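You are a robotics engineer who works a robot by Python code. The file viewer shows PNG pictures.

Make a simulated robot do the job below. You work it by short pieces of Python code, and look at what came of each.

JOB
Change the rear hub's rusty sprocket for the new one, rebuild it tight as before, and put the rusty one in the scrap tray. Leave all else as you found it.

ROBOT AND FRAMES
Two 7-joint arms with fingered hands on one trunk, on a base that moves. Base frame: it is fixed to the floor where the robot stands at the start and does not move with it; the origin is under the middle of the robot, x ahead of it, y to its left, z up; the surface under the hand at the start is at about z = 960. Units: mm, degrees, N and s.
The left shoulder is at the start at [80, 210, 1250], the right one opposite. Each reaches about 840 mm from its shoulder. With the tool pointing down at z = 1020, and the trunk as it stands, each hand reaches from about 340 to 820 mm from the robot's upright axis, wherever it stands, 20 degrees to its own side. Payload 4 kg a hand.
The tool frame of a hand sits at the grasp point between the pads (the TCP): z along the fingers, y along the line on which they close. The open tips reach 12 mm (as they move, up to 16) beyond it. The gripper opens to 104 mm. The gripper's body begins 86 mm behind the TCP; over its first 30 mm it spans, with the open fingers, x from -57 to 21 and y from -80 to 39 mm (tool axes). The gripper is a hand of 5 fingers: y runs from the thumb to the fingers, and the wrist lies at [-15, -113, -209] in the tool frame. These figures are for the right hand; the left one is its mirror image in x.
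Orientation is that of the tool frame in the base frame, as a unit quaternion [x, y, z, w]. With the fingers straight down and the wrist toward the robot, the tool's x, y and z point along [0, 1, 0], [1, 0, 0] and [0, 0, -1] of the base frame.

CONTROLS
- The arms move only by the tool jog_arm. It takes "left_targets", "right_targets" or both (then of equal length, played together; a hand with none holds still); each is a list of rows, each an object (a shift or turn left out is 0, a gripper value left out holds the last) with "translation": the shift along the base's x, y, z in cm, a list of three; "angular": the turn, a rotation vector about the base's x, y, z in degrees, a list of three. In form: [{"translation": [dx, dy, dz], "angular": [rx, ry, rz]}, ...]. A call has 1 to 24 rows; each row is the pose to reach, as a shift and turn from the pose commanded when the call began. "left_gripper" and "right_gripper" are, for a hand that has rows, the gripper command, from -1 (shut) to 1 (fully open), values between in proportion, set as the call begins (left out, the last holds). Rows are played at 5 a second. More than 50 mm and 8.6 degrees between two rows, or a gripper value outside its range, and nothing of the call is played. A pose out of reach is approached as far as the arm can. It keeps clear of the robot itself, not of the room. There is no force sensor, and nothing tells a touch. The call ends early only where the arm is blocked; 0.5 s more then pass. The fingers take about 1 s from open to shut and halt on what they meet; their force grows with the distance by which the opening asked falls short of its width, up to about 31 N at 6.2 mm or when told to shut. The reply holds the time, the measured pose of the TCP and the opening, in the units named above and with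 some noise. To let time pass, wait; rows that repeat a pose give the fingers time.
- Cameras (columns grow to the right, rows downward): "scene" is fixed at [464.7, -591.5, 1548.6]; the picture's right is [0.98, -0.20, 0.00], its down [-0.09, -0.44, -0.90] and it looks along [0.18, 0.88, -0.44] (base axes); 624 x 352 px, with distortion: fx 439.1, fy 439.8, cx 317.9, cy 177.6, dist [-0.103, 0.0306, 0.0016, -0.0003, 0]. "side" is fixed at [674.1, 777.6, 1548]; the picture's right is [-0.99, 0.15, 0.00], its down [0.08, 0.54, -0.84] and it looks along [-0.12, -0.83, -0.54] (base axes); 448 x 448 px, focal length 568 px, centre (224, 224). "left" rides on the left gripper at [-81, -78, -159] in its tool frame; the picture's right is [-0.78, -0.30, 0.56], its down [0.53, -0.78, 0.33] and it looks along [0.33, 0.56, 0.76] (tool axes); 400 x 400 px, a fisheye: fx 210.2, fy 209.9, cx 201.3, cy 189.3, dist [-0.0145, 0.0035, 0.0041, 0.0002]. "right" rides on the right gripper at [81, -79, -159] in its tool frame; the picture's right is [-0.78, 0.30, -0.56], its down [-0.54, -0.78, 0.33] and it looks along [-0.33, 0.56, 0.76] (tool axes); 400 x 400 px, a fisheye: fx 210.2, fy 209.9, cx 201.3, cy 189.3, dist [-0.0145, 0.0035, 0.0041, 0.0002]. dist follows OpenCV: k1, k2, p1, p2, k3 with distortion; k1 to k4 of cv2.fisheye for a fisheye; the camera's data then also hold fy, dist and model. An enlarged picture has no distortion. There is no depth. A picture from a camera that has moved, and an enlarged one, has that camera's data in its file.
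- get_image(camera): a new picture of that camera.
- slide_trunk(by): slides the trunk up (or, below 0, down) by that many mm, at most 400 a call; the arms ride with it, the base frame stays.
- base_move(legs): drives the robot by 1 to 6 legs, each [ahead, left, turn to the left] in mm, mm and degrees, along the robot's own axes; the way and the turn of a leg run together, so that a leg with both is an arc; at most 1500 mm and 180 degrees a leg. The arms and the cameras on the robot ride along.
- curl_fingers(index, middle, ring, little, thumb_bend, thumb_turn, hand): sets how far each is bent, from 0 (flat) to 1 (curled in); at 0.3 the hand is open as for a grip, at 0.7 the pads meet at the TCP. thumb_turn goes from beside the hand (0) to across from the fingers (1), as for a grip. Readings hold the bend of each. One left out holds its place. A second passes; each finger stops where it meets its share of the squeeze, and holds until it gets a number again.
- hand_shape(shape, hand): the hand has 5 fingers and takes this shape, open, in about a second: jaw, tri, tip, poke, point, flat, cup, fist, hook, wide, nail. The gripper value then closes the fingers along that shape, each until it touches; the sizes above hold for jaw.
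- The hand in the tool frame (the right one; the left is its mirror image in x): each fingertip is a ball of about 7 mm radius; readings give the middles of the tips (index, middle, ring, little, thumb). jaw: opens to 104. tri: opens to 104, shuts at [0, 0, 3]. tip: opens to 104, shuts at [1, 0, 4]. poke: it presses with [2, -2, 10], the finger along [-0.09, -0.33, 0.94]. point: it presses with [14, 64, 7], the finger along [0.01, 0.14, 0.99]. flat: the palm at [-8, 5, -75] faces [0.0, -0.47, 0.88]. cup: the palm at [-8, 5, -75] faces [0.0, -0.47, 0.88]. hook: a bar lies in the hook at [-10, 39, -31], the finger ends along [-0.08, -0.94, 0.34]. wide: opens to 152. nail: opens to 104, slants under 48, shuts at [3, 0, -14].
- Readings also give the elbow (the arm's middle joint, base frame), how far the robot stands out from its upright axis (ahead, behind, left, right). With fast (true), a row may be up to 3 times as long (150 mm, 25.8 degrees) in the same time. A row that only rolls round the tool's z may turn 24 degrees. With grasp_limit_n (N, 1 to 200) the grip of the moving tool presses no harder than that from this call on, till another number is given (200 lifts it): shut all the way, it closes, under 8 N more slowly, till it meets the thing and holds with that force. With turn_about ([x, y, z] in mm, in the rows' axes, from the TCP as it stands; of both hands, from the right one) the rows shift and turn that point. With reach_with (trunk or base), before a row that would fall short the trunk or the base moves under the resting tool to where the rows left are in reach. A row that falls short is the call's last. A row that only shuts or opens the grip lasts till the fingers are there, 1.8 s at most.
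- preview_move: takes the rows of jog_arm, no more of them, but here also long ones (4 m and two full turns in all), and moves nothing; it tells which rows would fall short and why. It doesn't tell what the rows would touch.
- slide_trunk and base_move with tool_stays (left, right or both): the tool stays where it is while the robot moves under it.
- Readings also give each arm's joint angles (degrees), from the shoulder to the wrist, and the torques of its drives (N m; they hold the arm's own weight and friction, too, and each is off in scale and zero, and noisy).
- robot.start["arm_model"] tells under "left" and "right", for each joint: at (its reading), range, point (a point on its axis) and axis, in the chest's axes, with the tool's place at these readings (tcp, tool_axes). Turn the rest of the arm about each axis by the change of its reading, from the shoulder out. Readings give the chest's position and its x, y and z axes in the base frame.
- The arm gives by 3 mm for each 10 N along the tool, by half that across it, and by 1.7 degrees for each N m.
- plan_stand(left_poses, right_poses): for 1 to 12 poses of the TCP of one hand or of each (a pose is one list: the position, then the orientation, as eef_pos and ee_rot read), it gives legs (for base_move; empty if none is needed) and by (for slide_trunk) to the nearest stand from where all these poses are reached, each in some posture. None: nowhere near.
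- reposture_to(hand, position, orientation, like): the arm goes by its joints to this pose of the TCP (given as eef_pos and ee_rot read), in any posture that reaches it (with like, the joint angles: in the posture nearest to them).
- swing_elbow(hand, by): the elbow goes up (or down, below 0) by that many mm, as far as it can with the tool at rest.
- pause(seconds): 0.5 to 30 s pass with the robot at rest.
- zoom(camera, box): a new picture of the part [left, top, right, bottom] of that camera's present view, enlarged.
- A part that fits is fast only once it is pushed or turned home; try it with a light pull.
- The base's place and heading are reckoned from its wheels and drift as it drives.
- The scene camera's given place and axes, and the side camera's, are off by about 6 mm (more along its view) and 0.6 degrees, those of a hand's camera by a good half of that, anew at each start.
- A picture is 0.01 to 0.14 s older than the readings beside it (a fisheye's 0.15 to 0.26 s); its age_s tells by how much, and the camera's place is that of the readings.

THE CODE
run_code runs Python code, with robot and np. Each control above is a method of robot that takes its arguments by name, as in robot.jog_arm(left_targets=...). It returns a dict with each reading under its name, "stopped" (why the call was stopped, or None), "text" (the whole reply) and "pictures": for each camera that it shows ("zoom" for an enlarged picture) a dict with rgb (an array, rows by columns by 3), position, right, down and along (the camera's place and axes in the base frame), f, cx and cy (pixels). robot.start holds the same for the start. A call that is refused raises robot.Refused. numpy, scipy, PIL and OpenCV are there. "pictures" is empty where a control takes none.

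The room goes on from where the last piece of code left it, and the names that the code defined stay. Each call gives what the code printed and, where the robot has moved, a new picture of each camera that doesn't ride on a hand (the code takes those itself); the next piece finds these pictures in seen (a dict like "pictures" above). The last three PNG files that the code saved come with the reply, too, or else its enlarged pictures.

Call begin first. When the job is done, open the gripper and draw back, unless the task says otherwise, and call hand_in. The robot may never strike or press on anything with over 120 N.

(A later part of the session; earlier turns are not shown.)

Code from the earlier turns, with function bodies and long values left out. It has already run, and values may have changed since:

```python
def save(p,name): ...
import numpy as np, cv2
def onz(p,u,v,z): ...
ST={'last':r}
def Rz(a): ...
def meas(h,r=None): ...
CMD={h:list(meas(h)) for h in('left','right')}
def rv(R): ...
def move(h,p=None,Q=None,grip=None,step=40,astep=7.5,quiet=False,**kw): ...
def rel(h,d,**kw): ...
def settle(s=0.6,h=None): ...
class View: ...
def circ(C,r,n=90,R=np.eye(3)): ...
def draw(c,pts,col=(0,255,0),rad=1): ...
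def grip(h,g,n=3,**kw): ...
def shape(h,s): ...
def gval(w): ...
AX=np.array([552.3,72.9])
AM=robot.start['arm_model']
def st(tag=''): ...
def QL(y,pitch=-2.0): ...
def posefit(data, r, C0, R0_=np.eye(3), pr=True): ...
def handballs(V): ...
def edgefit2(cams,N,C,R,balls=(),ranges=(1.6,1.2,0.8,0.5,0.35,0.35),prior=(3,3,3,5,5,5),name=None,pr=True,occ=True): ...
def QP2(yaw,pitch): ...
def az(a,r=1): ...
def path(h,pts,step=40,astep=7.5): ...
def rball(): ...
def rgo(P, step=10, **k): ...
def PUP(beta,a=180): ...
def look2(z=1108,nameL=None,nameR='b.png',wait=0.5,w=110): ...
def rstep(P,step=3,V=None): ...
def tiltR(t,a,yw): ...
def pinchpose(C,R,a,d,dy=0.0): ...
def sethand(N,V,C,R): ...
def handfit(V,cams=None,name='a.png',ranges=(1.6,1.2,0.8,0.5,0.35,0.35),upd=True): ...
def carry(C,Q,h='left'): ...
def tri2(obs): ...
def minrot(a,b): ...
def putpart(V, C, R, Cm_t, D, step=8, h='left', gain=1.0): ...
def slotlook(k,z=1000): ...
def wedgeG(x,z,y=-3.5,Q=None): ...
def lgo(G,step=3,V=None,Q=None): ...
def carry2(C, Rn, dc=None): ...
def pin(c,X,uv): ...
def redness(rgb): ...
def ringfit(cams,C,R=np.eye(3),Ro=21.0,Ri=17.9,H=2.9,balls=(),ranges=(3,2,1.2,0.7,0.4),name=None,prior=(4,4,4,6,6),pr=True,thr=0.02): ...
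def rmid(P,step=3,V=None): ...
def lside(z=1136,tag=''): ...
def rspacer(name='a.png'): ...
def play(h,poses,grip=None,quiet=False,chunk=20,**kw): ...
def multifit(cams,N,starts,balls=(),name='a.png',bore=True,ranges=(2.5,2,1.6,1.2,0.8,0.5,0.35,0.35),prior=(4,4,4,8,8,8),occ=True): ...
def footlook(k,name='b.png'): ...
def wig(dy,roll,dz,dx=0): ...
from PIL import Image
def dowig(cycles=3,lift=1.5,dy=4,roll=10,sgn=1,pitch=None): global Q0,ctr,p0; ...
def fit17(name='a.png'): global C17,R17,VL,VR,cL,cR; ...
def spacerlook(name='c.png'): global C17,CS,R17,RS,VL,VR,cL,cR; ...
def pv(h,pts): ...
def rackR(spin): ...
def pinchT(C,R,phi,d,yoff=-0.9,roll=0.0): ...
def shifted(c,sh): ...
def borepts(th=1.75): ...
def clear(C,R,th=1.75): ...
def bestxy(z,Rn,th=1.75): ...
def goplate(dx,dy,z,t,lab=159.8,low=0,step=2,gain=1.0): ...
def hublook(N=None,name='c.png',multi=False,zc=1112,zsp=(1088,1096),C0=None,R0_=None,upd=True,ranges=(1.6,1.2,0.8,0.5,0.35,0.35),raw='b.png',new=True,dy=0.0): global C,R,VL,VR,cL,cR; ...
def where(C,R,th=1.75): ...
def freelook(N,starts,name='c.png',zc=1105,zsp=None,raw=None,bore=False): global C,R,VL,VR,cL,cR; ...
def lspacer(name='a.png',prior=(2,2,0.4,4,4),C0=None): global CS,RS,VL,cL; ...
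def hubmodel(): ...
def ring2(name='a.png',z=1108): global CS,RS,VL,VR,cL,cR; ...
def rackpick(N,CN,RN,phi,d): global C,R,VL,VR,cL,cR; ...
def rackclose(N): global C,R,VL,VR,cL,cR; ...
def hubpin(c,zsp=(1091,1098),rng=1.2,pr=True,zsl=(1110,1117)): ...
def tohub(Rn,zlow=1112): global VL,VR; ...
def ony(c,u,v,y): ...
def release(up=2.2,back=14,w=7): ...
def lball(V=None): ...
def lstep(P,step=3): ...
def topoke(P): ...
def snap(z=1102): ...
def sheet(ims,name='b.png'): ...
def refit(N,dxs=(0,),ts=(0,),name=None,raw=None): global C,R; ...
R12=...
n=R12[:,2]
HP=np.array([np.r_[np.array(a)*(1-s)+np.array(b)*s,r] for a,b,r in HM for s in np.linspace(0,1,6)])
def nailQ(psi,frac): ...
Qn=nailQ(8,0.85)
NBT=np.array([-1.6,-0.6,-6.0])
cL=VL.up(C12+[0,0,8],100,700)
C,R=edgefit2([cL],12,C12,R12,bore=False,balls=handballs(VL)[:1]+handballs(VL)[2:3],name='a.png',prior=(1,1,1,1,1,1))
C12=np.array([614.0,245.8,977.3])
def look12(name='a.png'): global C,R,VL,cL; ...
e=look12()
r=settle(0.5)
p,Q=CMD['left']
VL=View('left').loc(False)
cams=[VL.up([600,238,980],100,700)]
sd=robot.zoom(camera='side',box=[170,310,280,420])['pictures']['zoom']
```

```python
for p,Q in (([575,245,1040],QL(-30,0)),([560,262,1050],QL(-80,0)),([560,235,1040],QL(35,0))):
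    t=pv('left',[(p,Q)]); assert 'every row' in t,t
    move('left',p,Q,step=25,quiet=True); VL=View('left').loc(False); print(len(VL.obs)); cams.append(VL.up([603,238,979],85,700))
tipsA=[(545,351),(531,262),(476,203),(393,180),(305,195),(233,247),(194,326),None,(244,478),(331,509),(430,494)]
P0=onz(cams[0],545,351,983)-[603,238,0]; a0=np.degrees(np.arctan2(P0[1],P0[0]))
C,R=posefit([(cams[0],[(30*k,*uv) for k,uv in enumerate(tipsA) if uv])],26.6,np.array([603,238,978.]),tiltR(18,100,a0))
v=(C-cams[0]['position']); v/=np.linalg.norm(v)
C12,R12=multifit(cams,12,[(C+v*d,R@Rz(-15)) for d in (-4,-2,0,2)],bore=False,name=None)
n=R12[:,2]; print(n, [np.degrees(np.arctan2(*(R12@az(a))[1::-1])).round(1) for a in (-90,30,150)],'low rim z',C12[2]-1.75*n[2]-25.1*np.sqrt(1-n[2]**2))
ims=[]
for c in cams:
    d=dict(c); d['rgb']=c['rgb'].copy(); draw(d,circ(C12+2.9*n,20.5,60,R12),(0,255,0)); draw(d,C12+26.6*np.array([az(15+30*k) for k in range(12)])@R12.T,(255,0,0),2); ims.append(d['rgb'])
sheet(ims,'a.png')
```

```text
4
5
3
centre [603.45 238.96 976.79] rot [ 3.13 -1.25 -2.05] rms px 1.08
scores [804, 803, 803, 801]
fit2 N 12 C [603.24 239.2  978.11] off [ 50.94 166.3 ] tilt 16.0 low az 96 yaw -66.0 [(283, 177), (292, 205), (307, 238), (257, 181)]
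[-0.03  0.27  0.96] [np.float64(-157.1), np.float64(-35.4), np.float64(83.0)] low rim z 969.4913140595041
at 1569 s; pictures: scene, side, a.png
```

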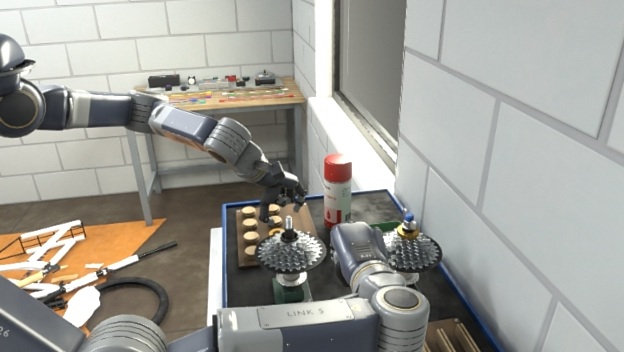

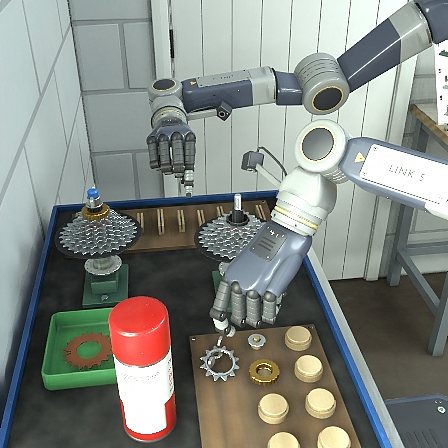

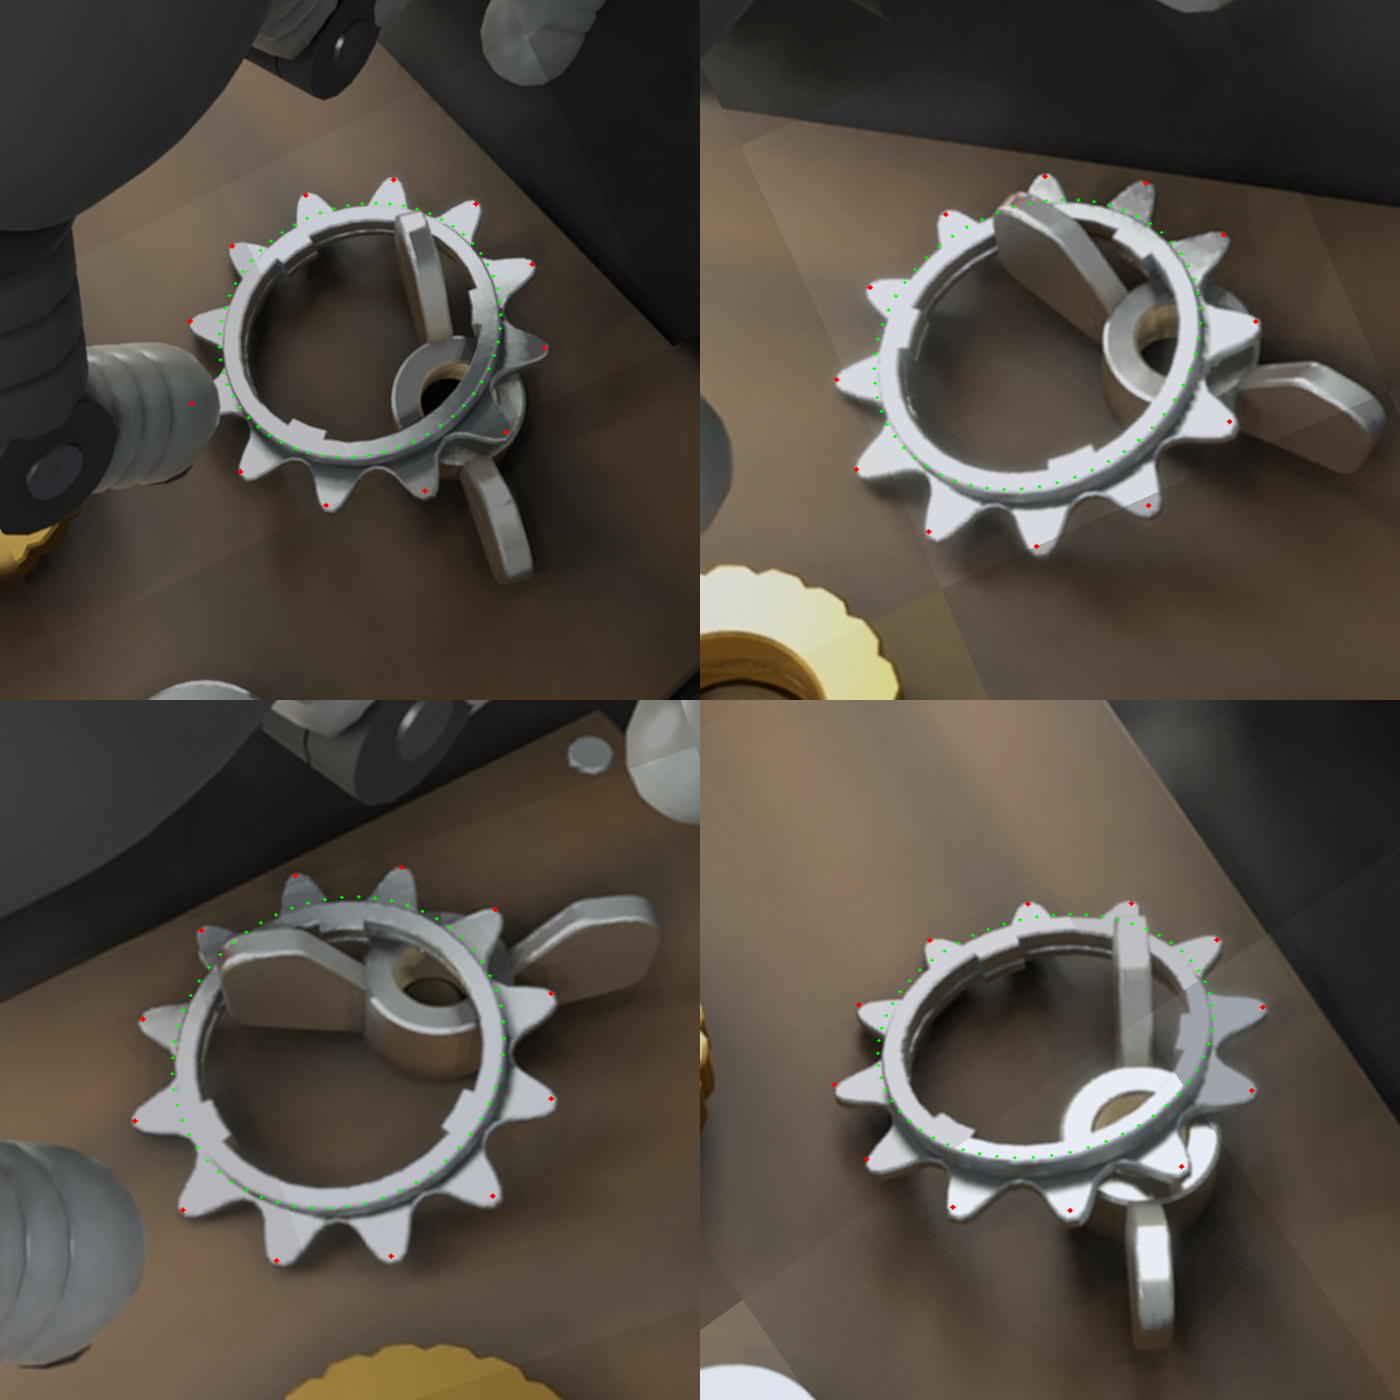

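```python
import inspect
st()
```

```text
 pos [ 561.5  232.8 1040.6] err [ 1.5 -2.2  0.6] rot [ 0.25 -0.26  0.13] w 59.7 [[0.2, 36.8, -5.1], [9.5, -4.3, -46.9], [-0.3, -38.7, -6.0]] F [ 3.04  1.45 -6.3 ] t7 -0.07
at 1569 s; pictures: none, as the robot has not moved
```

```python
print(C12,R12,n,NBT)
VL=View('left').loc(False); cL=VL.up(C12+[0,0,3],110,800)
save(cL,'a.png') if False else None
```

```text
[603.24 239.2  978.11] [[ 0.4   0.92 -0.03]
 [-0.88  0.39  0.27]
 [ 0.26 -0.09  0.96]] [-0.03  0.27  0.96] [-1.6 -0.6 -6. ]
at 1570 s; pictures: scene, side, 11926_zoom.png, 11927_zoom.png, 11928_zoom.png
```

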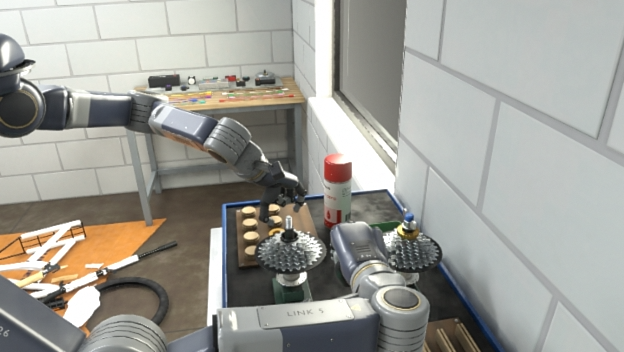

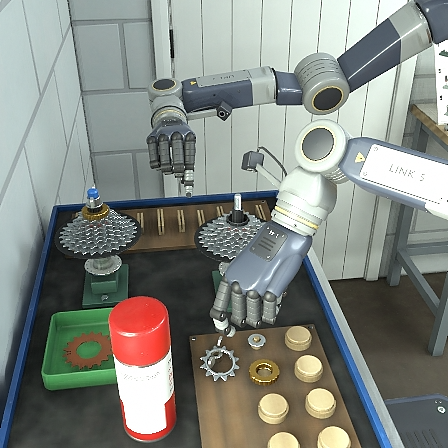

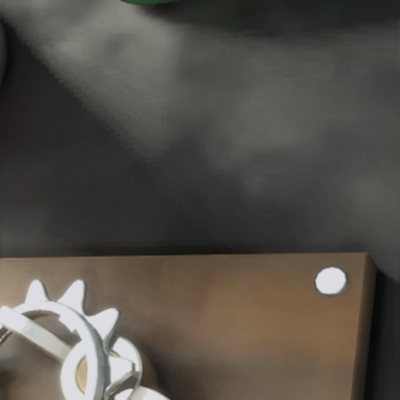

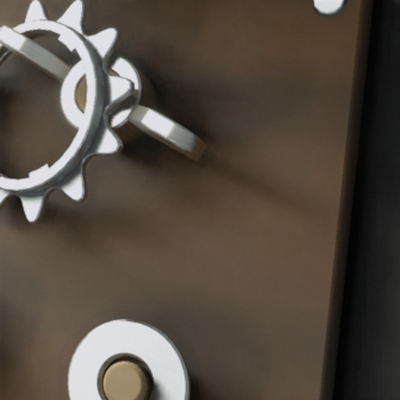

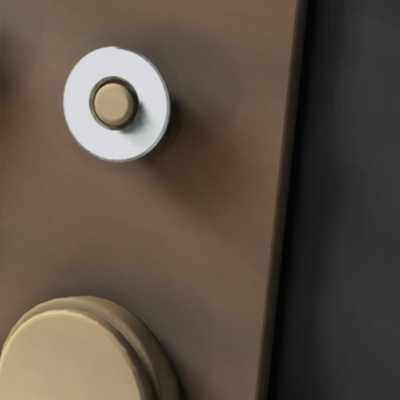

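```python
save(cL,'a.png')
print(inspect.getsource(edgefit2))
print(VL.p,VL.R,cL['position'])
```

```text
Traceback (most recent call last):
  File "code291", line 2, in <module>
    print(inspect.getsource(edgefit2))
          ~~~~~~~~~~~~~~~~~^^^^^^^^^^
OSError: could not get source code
at 1570 s; pictures: a.png
```

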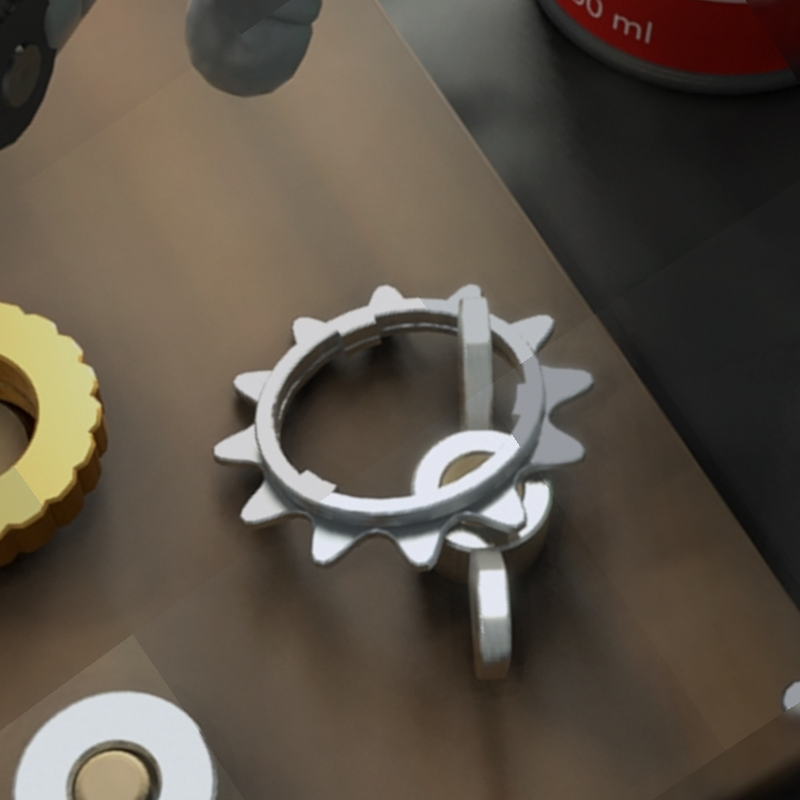

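```python
n=np.array([-0.03,0.27,0.96]); n/=np.linalg.norm(n)
Q=nailQ(3,0.9); P=C12-Q@NBT
X=P+HP[:,:3]@Q.T; d=np.hypot(X[:,0]-696,X[:,1]-305)-33-HP[:,3]; print('can clearance',d.min())
print(pv('left',[(P+n*35,Q),(P,Q)])[-300:])
move('left',P+n*35,Q,step=15,grip=gval(39))
move('left',P+n*10,Q,step=6); settle(0.5,'left')
e=look12(); print(e)
```

```text
can clearance 23.177303500759123
every row is in reach
left t 1571.1 pos [ 605.1  246.9 1005.6] err [ 2.21 -1.89  0.02] roterr [-0.2  -0.07  0.06] w 38.4 J [56.2, 67.4, -92.5, 79.8, 58.3, -44.3, 37.6] stop None
left t 1572.5 pos [605.7 240.7 982.3] err [ 2.06 -1.32  0.77] roterr [-0.11  0.01 -0.03] w 38.9 J [54.9, 65.3, -94.2, 77.7, 55.9, -41.7, 38.6] stop None
left t 1573.0 pos [605.7 240.8 982.5] err [ 2.06 -1.22  0.97] roterr [-0.11  0.01 -0.03] w 38.9 J [54.9, 65.3, -94.2, 77.7, 55.9, -41.7, 38.6] stop None
3 C [603.24 239.27 978.09] in tool [-0.29 -2.25  4.93] n [ 0.02 -0.   -1.  ] tips [[-1.7, 26.5, -13.8], [-1.4, -28.4, -15.0]]
[ -1.37  -1.52 -10.94]
at 1574 s; pictures: scene, side, a.png
```

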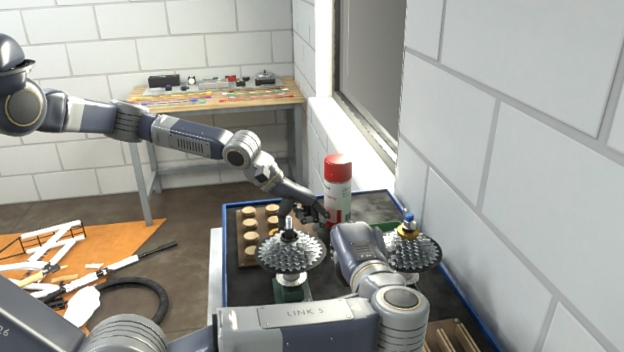

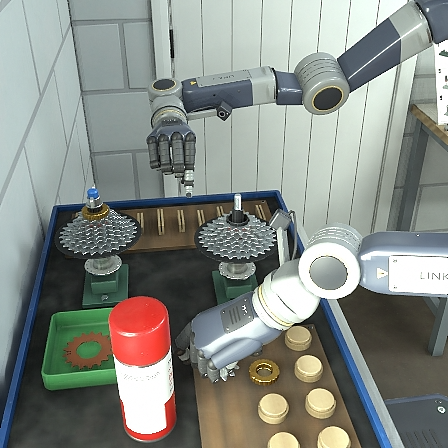

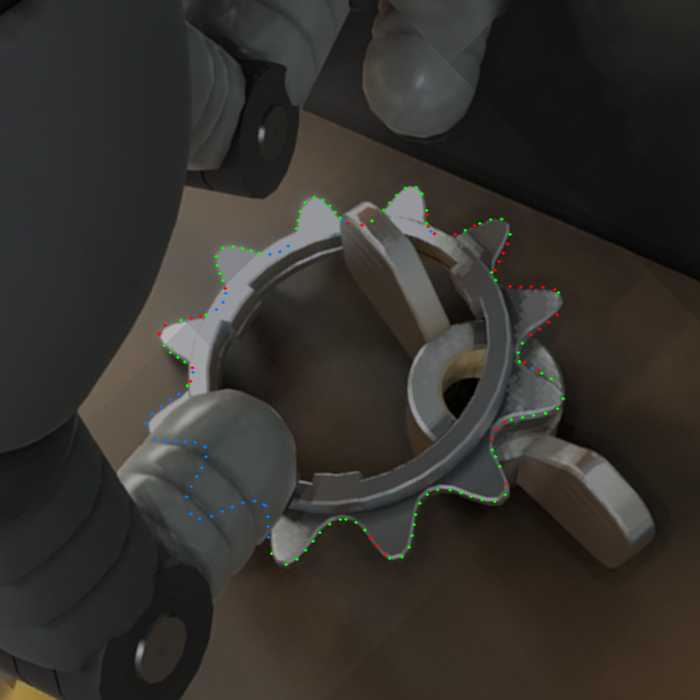

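```python
tgt=np.array([-1.6,-0.9,-2.0])
ct=VL.R.T@(C-VL.p); d=VL.R@(ct-tgt); print(d)
rel('left',d,step=3,quiet=True); settle(0.5); e=look12()
tau0=np.array(ST['last']['left_joint torques']); st()
```

```text
[-1.2  -0.52 -7.06]
3 C [603.18 239.17 978.11] in tool [-1.52 -1.34 -2.34] n [ 0.01 -0.   -1.  ] tips [[-1.7, 26.5, -13.8], [-1.4, -28.4, -15.0]]
 pos [604.8 239.2 975.8] err [ 2.36 -2.31  1.33] rot [-0.11  0.01 -0.03] w 38.9 [[-1.7, 26.5, -13.8], [9.5, -4.3, -46.9], [-1.4, -28.4, -15.0]] F [-0. -0. -0.] t7 0.0
at 1575 s; pictures: scene, side, a.png
```

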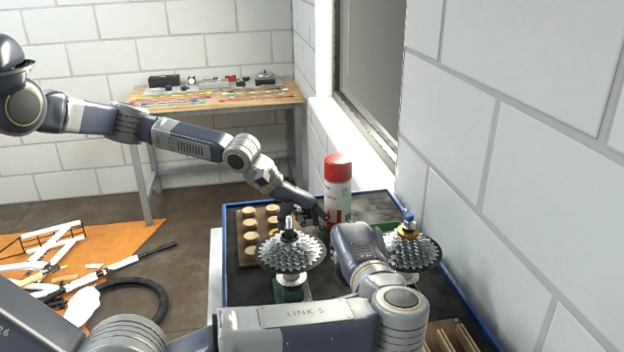

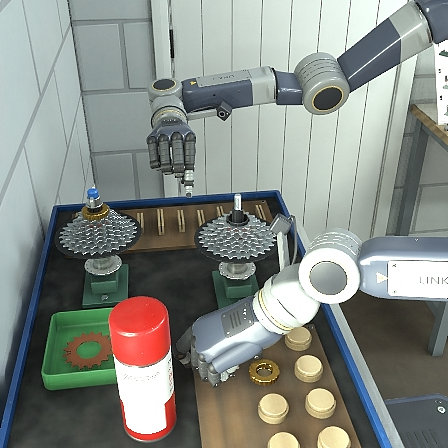

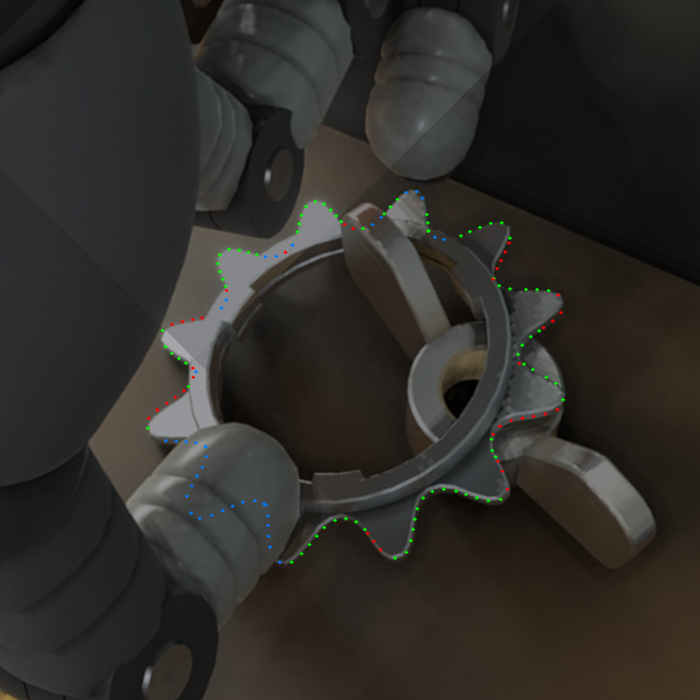

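```python
zt=CMD['left'][1][:,2].copy()
for k in range(4):
    rel('left',zt*1.5,step=3,quiet=True); settle(0.5); st()
e=look12()
```

```text
pos [603.6 239.8 973.8] err [ 1.12 -1.34  0.78] rot [-0.11  0.01 -0.03] w 38.9 [[-1.7, 26.5, -13.8], [9.5, -4.3, -46.9], [-1.4, -28.4, -15.0]] F [ 0.2  -0.15 -0.05] t7 0.01
 pos [603.7 239.8 972.2] err [ 1.17 -0.98  0.64] rot [-0.11  0.01 -0.03] w 38.9 [[-1.7, 26.5, -13.8], [9.5, -4.3, -46.9], [-1.4, -28.4, -15.0]] F [-0.5   0.22  0.66] t7 0.02
 pos [603.6 238.  972.3] err [ 1.03 -2.41  2.19] rot [-0.11  0.01 -0.03] w 38.9 [[-1.7, 26.5, -13.8], [9.5, -4.3, -46.9], [-1.4, -28.4, -15.0]] F [-0.15  0.02  0.56] t7 -0.01
 pos [604.7 238.9 970.5] err [ 2.09 -1.14  1.85] rot [-0.11  0.01 -0.03] w 38.9 [[-1.7, 26.5, -13.8], [9.5, -4.3, -46.9], [-1.4, -28.4, -15.0]] F [0.57 0.11 0.59] t7 -0.01
2 C [603.6  239.13 978.14] in tool [-0.78  0.26 -7.98] n [ 0.04  0.06 -1.  ] tips [[-1.7, 26.5, -13.8], [-1.3, -28.3, -16.1]]
at 1580 s; pictures: scene, side, a.png
```

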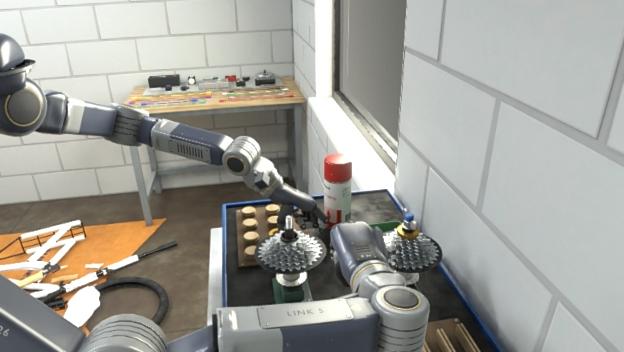

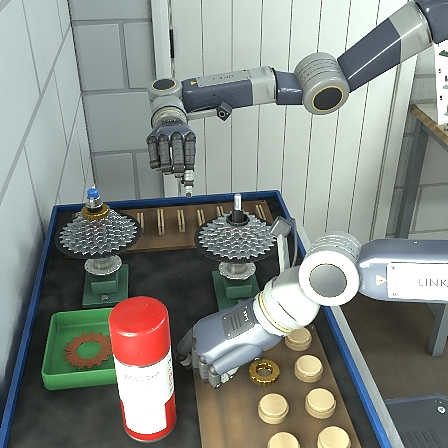

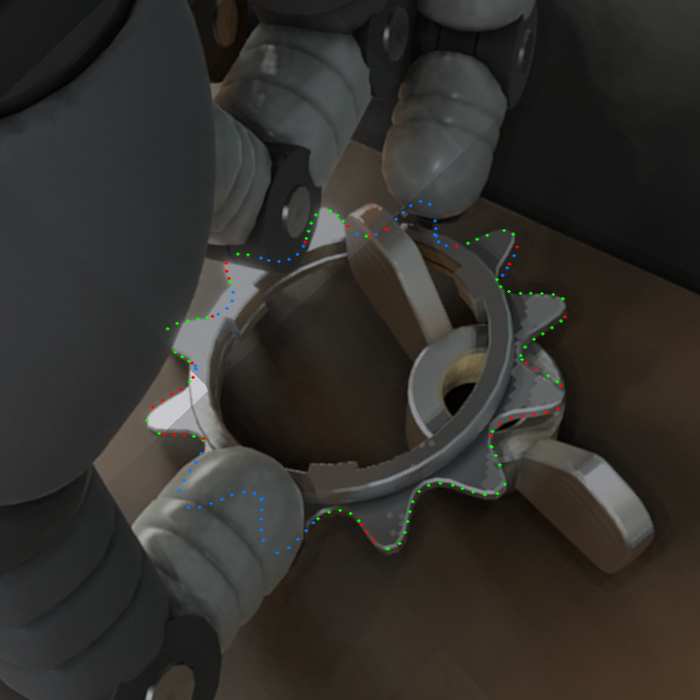

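```python
rel('left',zt*0.7,step=3,quiet=True); settle(0.5); st()
w,T=grip('left',gval(33),n=4,grasp_limit_n=5); print(w,T[[0,4]]); st()
e=look12()
```

```text
pos [604.7 239.1 970.4] err [ 2.07 -0.77  2.43] rot [-0.03 -0.23  0.  ] w 40.4 [[-1.8, 27.3, -14.0], [9.5, -4.3, -46.9], [-1.7, -27.6, -15.4]] F [0.16 0.69 2.86] t7 -0.06
35.5 [[ -2.5  25.7 -14.1]
 [ -2.  -26.3 -14.6]]
 pos [604.5 238.8 970.1] err [ 1.87 -1.07  2.13] rot [-0.03 -0.23  0.  ] w 35.5 [[-2.5, 25.7, -14.1], [9.6, -3.4, -55.2], [-2.0, -26.3, -14.6]] F [-1.09  0.6   3.36] t7 -0.03
2 C [603.49 238.54 978.3 ] in tool [-1.49  0.38 -8.15] n [ 0.04  0.02 -1.  ] tips [[-2.5, 25.7, -14.1], [-2.0, -26.3, -14.6]]
at 1583 s; pictures: scene, side, a.png
```

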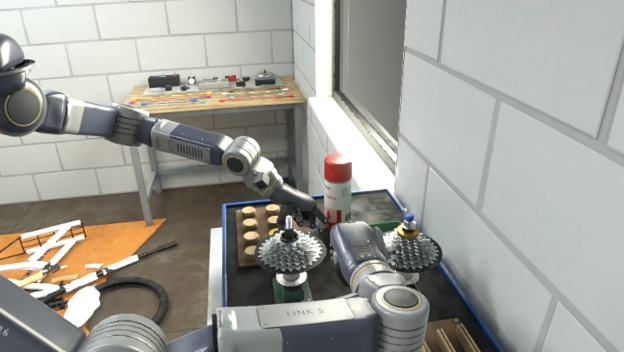

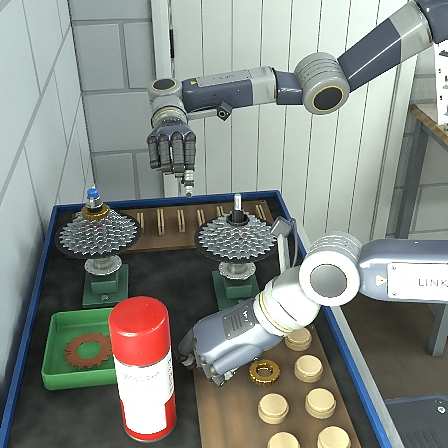

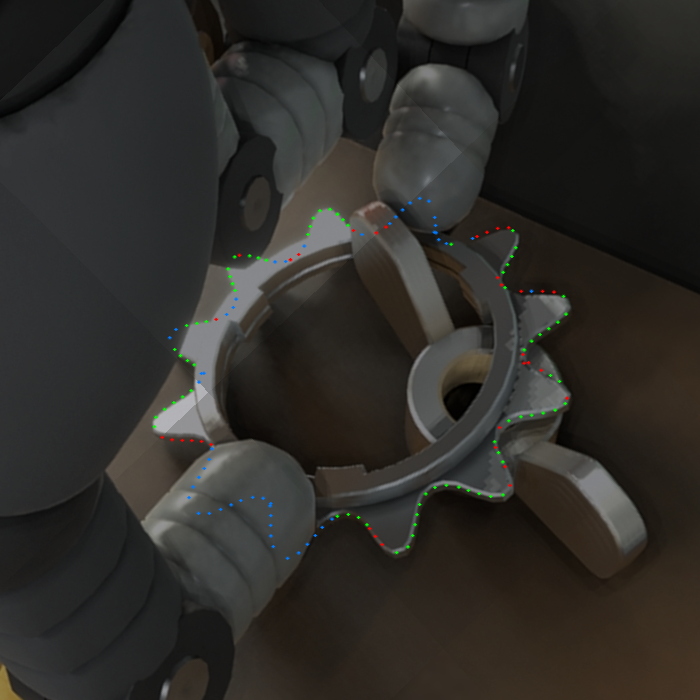

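```python
w,T=grip('left',gval(28),n=5,grasp_limit_n=5); print(w,T[[0,4]]); st()
if w>33:
    rel('left',-zt*6,step=2,quiet=True); settle(0.5); st()
VL=View('left').loc(False); C12b=VL.p+VL.R@np.array([-1.5,0.3,-7.6]); cL=VL.up(C12+[0,0,3],85,700); B=handballs(VL)
C,R=edgefit2([cL],12,C12b,R,bore=False,balls=B[:1]+B[2:3],name='a.png',prior=(2,2,2,4,4,4),pr=False)
print('C',C,'in tool',VL.R.T@(C-VL.p),'n',VL.R.T@R[:,2])
```

```text
35.5 [[ -2.5  25.7 -14.1]
 [ -2.  -26.3 -14.6]]
 pos [604.5 238.8 970.2] err [ 1.87 -1.07  2.23] rot [-0.19 -0.24  0.  ] w 35.5 [[-2.5, 25.7, -14.1], [9.0, -2.4, -56.9], [-2.0, -26.3, -14.6]] F [-1.    0.46  3.24] t7 -0.04
 pos [603.6 238.7 973.9] err [ 1.14 -2.64  0.11] rot [-0.11  0.01 -0.03] w 35.4 [[-2.5, 25.7, -14.1], [9.0, -2.4, -56.9], [-2.0, -26.3, -14.6]] F [ 0.31 -0.14 -0.67] t7 0.03
C [605.8  241.04 978.72] in tool [ 0.04  2.34 -4.51] n [ 0.01  0.03 -1.  ]
at 1586 s; pictures: scene, side, a.png
```

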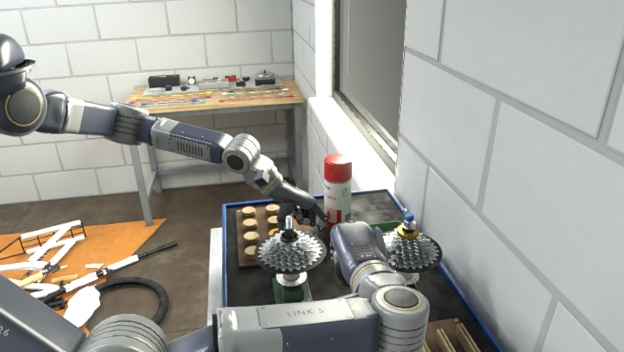

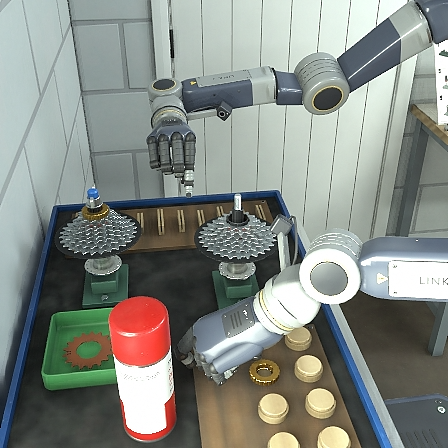

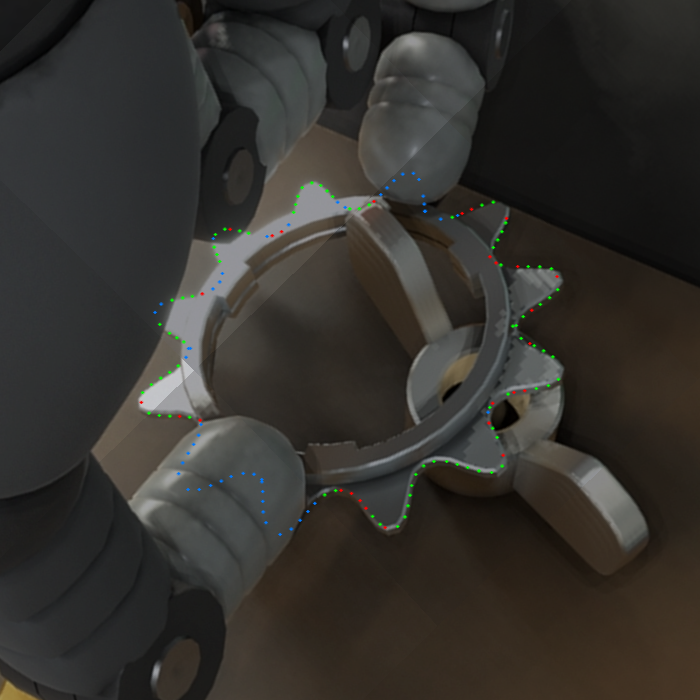

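```python
rel('left',-zt*18,step=4,quiet=True); settle(0.5); st()
VL=View('left').loc(False); C12b=VL.p+VL.R@np.array([-1.5,0.3,-7.6]); cL=VL.up(C12b,85,700); B=handballs(VL)
C,R=edgefit2([cL],12,C12b,R,bore=False,balls=B[:1]+B[2:3],name='a.png',prior=(1,1,1,4,4,4),pr=False)
print('C',C,'in tool',VL.R.T@(C-VL.p),'n',VL.R.T@R[:,2])
print(robot.start['arm_model']['right'])
```

```text
pos [602.7 243.9 991.9] err [ 0.76 -1.83  0.66] rot [-0.03 -0.07 -0.02] w 35.4 [[-2.5, 25.7, -14.1], [9.0, -2.4, -56.9], [-2.0, -26.3, -14.6]] F [-0.24  0.02  0.12] t7 0.03
C [604.99 245.96 994.59] in tool [ 0.71  2.89 -3.48] n [ 0.02  0.04 -1.  ]
{'at': [21.32, 90.29, -44.88, 91.97, 52.96, -115.54, 48.02], 'range': [[-107.0, 107.0], [-66.0, 124.0], [-147.0, 147.0], [2.0, 147.0], [-164.0, 164.0], [-115.0, 115.0], [-172.0, 172.0]], 'point': [[75.9, -210.7, 70.2], [76.1, -210.6, 0.2], [160.0, -243.4, 0.9], [350.6, -332.9, -11.6], [352.8, -261.7, 55.8], [397.4, -125.0, 200.4], [439.8, -124.9, 144.8]], 'axis': [[0.0031, 0.0005, -1.0], [-0.3636, -0.9315, -0.0016], [0.9315, -0.3636, 0.0078], [-0.2632, -0.6592, 0.7044], [0.2189, 0.6703, 0.709], [0.5914, -0.6691, 0.45], [0.6059, 0.0005, -0.7956]], 'slides': [False, False, False, False, False, False, False], 'tcp': [512.0, -109.8, -8.2], 'tool_axes': [[-0.0001, 1.0, 0.0006], [1.0, 0.0001, 0.0051], [0.0051, 0.0006, -1.0]]}
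at 1589 s; pictures: scene, side, a.png
```

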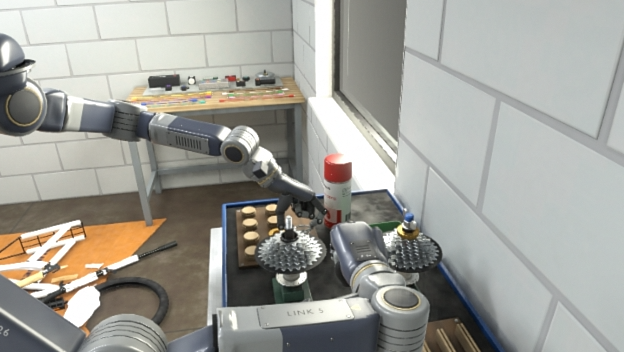

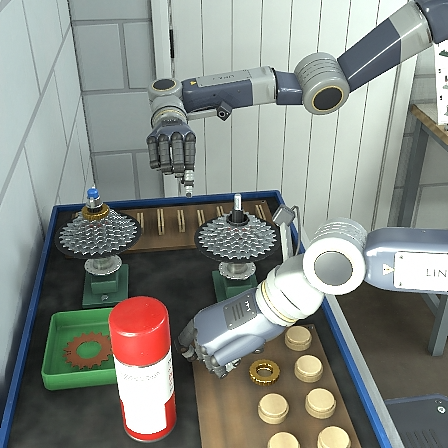

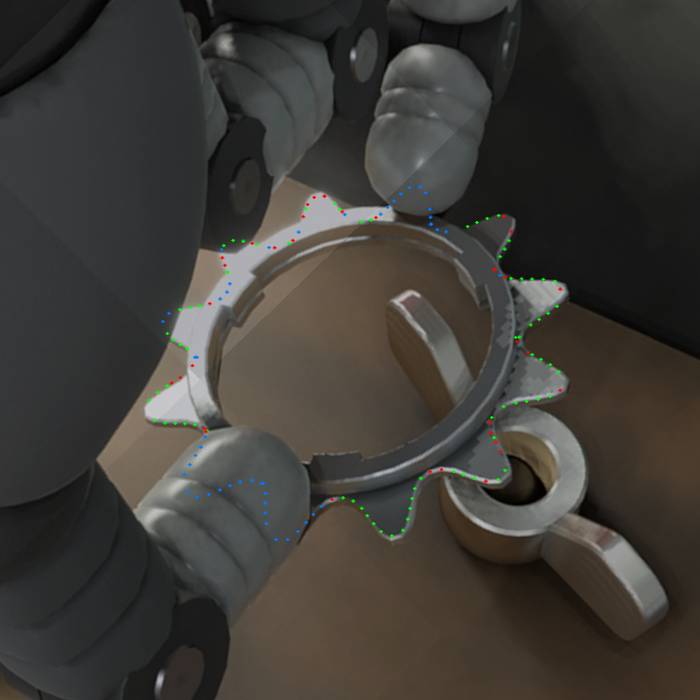

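```python
from scipy.optimize import least_squares
r0=ST['last']; CH=(np.array(r0['chest position']),np.array(r0['chest axes']).T); print(CH, r0['left_joint angles'], r0['right_joint angles'])
def fkq(h,qd):
    m=AM[h]; q=np.radians(np.array(qd)-np.array(m['at'])); R_=np.eye(3); t=np.zeros(3); P_=[]
    for i in range(7):
        p=R_@np.array(m['point'][i])+t; a=R_@np.array(m['axis'][i]); a=a/np.linalg.norm(a); P_.append(p)
        K=np.array([[0,-a[2],a[1]],[a[2],0,-a[0]],[-a[1],a[0],0]]); D=np.eye(3)+np.sin(q[i])*K+(1-np.cos(q[i]))*K@K
        R_=D@R_; t=D@(t-p)+p
    c,Cc=CH
    return Cc@(R_@np.array(m['tcp'])+t)+c, Cc@R_@np.array(m['tool_axes']).T, np.array(P_)@Cc.T+c
p_,Q_,J_=fkq('left',r0['left_joint angles']); print(p_,meas('left')[0],rv(Q_@meas('left')[1].T))
def ik(h,p,Q,q0,wm=3.0):
    rg=np.array(AM[h]['range']); mid=rg.mean(1); hw=(rg[:,1]-rg[:,0])/2
    def f(q):
        p1,Q1,_=fkq(h,q); return np.r_[p1-p,3*rv(Q1@Q.T),wm*((q-mid)/hw)**4,0.004*(q-q0)]
    s=least_squares(f,np.clip(q0,rg[:,0]+1,rg[:,1]-1),bounds=(rg[:,0],rg[:,1]),max_nfev=40)
    q=s.x; return q,np.linalg.norm(s.fun[:6]),np.minimum(q-rg[:,0],rg[:,1]-q).min()
def frame(z,y):
    z=np.array(z,float); z/=np.linalg.norm(z); y=np.array(y,float); y-=z*(y@z); y/=np.linalg.norm(y); return np.c_[np.cross(y,z),y,z]
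qL=np.array(r0['left_joint angles']); qR=np.array(r0['right_joint angles'])
Ph=np.array([560,-40,1230.])
for a in (-90,-60,-30,0,30,60,90):
    y=[np.cos(np.radians(a)),0,np.sin(np.radians(a))]
    q,e,m=ik('left',Ph,frame([0,-1,0],y),qL); q2,e2,m2=ik('right',Ph,frame([0,1,0],y),qR)
    print(a,'L',q.round(0),round(e,1),round(m),'R',q2.round(0),round(e2,1),round(m2))
```

```text
(array([   4.8,    1.8, 1343.8]), array([[ 1.,  0.,  0.],
       [ 0.,  1.,  0.],
       [-0., -0.,  1.]])) [56.0, 65.6, -93.3, 79.1, 56.3, -43.1, 38.0] [8.5, 61.3, -24.2, 25.1, -76.7, 87.5, 84.8]
[600.04 244.85 993.1 ] [602.7 243.9 991.9] [-0.02 -0.15  0.04]
-90 L [ 25.  71. -61.  71. 103. -76. 127.] 0.0 39 R [ 38.  76. -70.  71. 116. -77. 118.] 0.1 38
-60 L [ 31.  62. -61.  86.  85. -61. 114.] 0.0 54 R [  29.  124. -147.   97.   80.   34.  172.] 38.9 0
-30 L [ 33.  47. -58.  93.  70. -47.  90.] 0.0 54 R [  44.  107. -123.   94.   57.   23.  158.] 0.2 14
0 L [ 33.  37. -58.  92.  83. -30.  44.] 0.0 55 R [  53.   81. -108.   92.   47.   20.  121.] 0.0 39
30 L [ 17.  28. -34.  81. 117. -38. -25.] 0.0 47 R [ 48.  42. -71.  81. -28.  37. 141.] 0.1 31
60 L [ -8.  32.   5.  63. 120. -66. -63.] 0.1 44 R [ 24.  35. -34.  63. -38.  66. 114.] 0.1 49
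90 L [ -7.  44.   7.  42. 122. -90. -95.] 0.0 25 R [ 22.  50. -49.  42. -17.  88.  79.] 0.1 27
at 1589 s; pictures: none, as the robot has not moved
```

```python
Ph=np.array([560,-50,1230.]); QHL=frame([0,-1,0],[1,0,0]); QHR=QP2(90,-90); print(QHR.round(2))
for yw in (60,70,80,90,100,110,120):
    q,e,m=ik('right',np.array([*AX,1104.]),QP2(yw,-2),qR); q2,e2,m2=ik('right',np.array([*AX,1165.]),QP2(yw,-2),q); print(yw,q.round(0),round(e,1),round(m),'| up',q2.round(0),round(e2,1),round(m2))
ptsR=[([615,-40,1160],QP2(90,-55)),(Ph+[0,-70,0],QHR)]
print(pv('right',ptsR+[(Ph,QHR),([556,0,1215],QP2(90,-45)),([*AX,1175],QP2(90,-2)),([*AX,1104],QP2(90,-2))]))
ptsL=[([590,235,1100],QL(0,0)),([570,150,1220],frame([0,-1,-1],[1,0,0])),(Ph+[0,40,0],QHL),(Ph,QHL)]
print(pv('left',ptsL))
q,e,m=ik('right',Ph,QHR,qR); print(fkq('right',q)[2].round(0))
q,e,m=ik('left',Ph,QHL,qL); print(fkq('left',q)[2].round(0))
```

```text
[[-1.  0.  0.]
 [ 0.  0.  1.]
 [ 0.  1. -0.]]
60 [  -3.   53.  -32.   73. -138.   82.  161.] 0.1 11 | up [  -4.   61.  -31.   73. -135.   88.  164.] 0.1 8
70 [   4.   60.  -46.   68. -120.   77.  154.] 0.1 18 | up [   4.   69.  -47.   68. -115.   81.  158.] 0.1 14
80 [  9.  71. -65.  62. -97.  70. 144.] 0.0 28 | up [ 11.  86. -77.  62. -80.  66. 147.] 0.0 25
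90 [  7.  74. -67.  55. -87.  72. 130.] 0.1 42 | up [  9.  88. -81.  55. -69.  69. 132.] 0.0 36
100 [  4.  77. -69.  47. -79.  77. 117.] 0.0 38 | up [  5.  89. -80.  47. -64.  76. 119.] 0.0 35
110 [ -0.  82. -76.  37. -68.  81. 104.] 0.0 34 | up [  0.  90. -83.  38. -58.  83. 106.] 0.0 32
120 [ -6.  85. -85.  26. -57.  87.  90.] 0.1 24 | up [ -6.  92. -88.  26. -52.  91.  93.] 0.1 24
every row is in reach
every row is in reach
[[  81. -209. 1414.]
 [  81. -209. 1344.]
 [ 145. -235. 1286.]
 [ 279. -308. 1141.]
 [ 375. -284. 1144.]
 [ 575. -259. 1116.]
 [ 575. -203. 1159.]]
[[  81.  211. 1414.]
 [  81.  211. 1344.]
 [ 128.  243. 1274.]
 [ 222.  327. 1105.]
 [ 287.  268. 1151.]
 [ 447.  159. 1215.]
 [ 489.  103. 1215.]]
at 1589 s; pictures: scene, side
```

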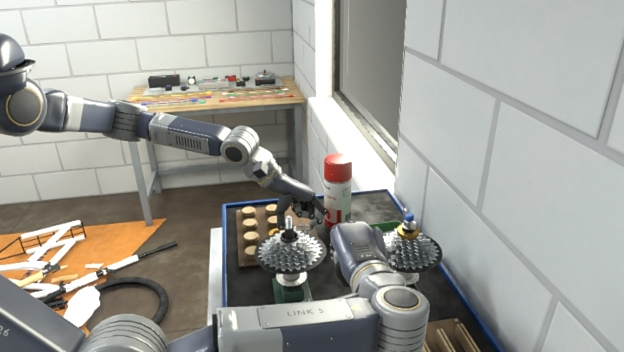

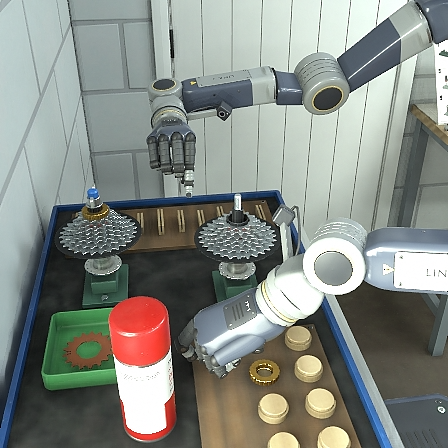

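```python
play('right',path('right',ptsR,step=30))
shape('right','tri')
for w_ in (56,50,46,64):
    w,T=grip('right',gval(w_),n=5,grasp_limit_n=10); print(w_,w,T.tolist())
```

```text
right t 1590.7 pos [ 557.  -119.2 1230.9] err [-3.   0.8  0.9] roterr [-0.32  0.08 -0.08] w 0.2 J [15.2, 46.0, -4.0, 40.5, -50.4, 102.3, 94.6] stop None
56 56.3 [[7.5, 34.9, 3.4], [-8.9, 34.9, 2.7], [-25.0, -7.2, -55.9], [-36.1, -8.3, -62.4], [-0.4, -35.9, 2.6]]
50 49.7 [[7.6, 31.5, 4.8], [-9.5, 32.5, 3.8], [-24.8, -6.8, -55.3], [-36.1, -8.3, -62.4], [0.3, -33.4, 2.8]]
46 46.7 [[8.7, 30.2, 4.1], [-9.2, 30.1, 4.4], [-24.8, -6.8, -55.3], [-36.1, -8.3, -62.4], [-0.2, -31.4, 2.9]]
64 61.0 [[9.3, 38.4, 3.5], [-8.7, 38.5, 4.2], [-23.7, -6.4, -55.8], [-36.1, -8.3, -62.4], [-0.1, -39.5, 2.7]]
at 1598 s; pictures: scene, side
```

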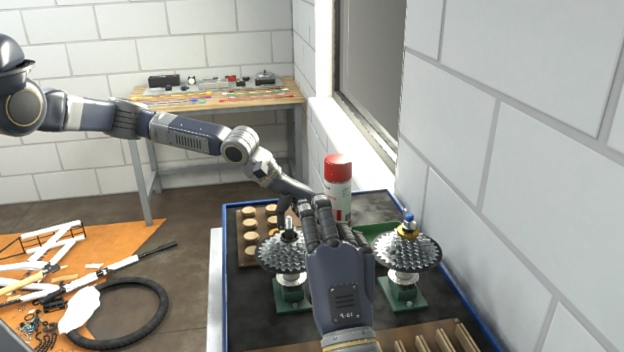

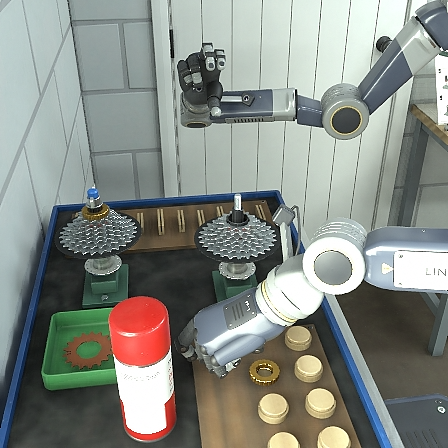

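```python
IH12={'C':np.array([-1.5,0.5,-7.7]),'R':VL.R.T@R}
play('left',path('left',ptsL[:1],step=18,astep=4)); st()
w=ST['last']['left_width']; assert w>34,w
play('left',path('left',ptsL[1:3],step=18,astep=4)); settle(0.5); st()
VL=View('left'); cL=VL.up(VL.p+VL.R@IH12['C'],110,700); save(cL,'a.png')
VR=View('right',wait=0); cR=VR.up(VL.p+VL.R@IH12['C'],130,700); save(cR,'b.png')
```

```text
left t 1600.0 pos [ 591.2  232.8 1100. ] err [ 1.2 -2.2  0. ] roterr [ 0.08 -0.08  0.32] w 35.4 J [50.4, 82.9, -89.3, 89.8, 57.1, -62.9, 45.7] stop None
 pos [ 591.2  232.8 1100. ] err [ 1.2 -2.2  0. ] rot [ 0.08 -0.08  0.32] w 35.4 [[-2.5, 25.7, -14.1], [9.0, -2.4, -56.9], [-2.0, -26.3, -14.6]] F [-2.58 -1.91  2.13] t7 0.04
left t 1606.3 pos [ 561.7  -11.6 1232.8] err [ 1.7 -1.6  2.8] roterr [0.23 0.23 0.23] w 34.7 J [43.4, 42.7, -68.2, 93.0, 93.0, -26.5, 41.0] stop None
 pos [ 561.8  -11.5 1232.8] err [ 1.8 -1.5  2.8] rot [0.23 0.23 0.23] w 34.7 [[-1.6, 24.0, -14.7], [9.1, -3.2, -54.4], [-2.0, -26.3, -14.6]] F [ 4.63 -0.63 -2.77] t7 -0.05
at 1607 s; pictures: scene, side, a.png, b.png
```

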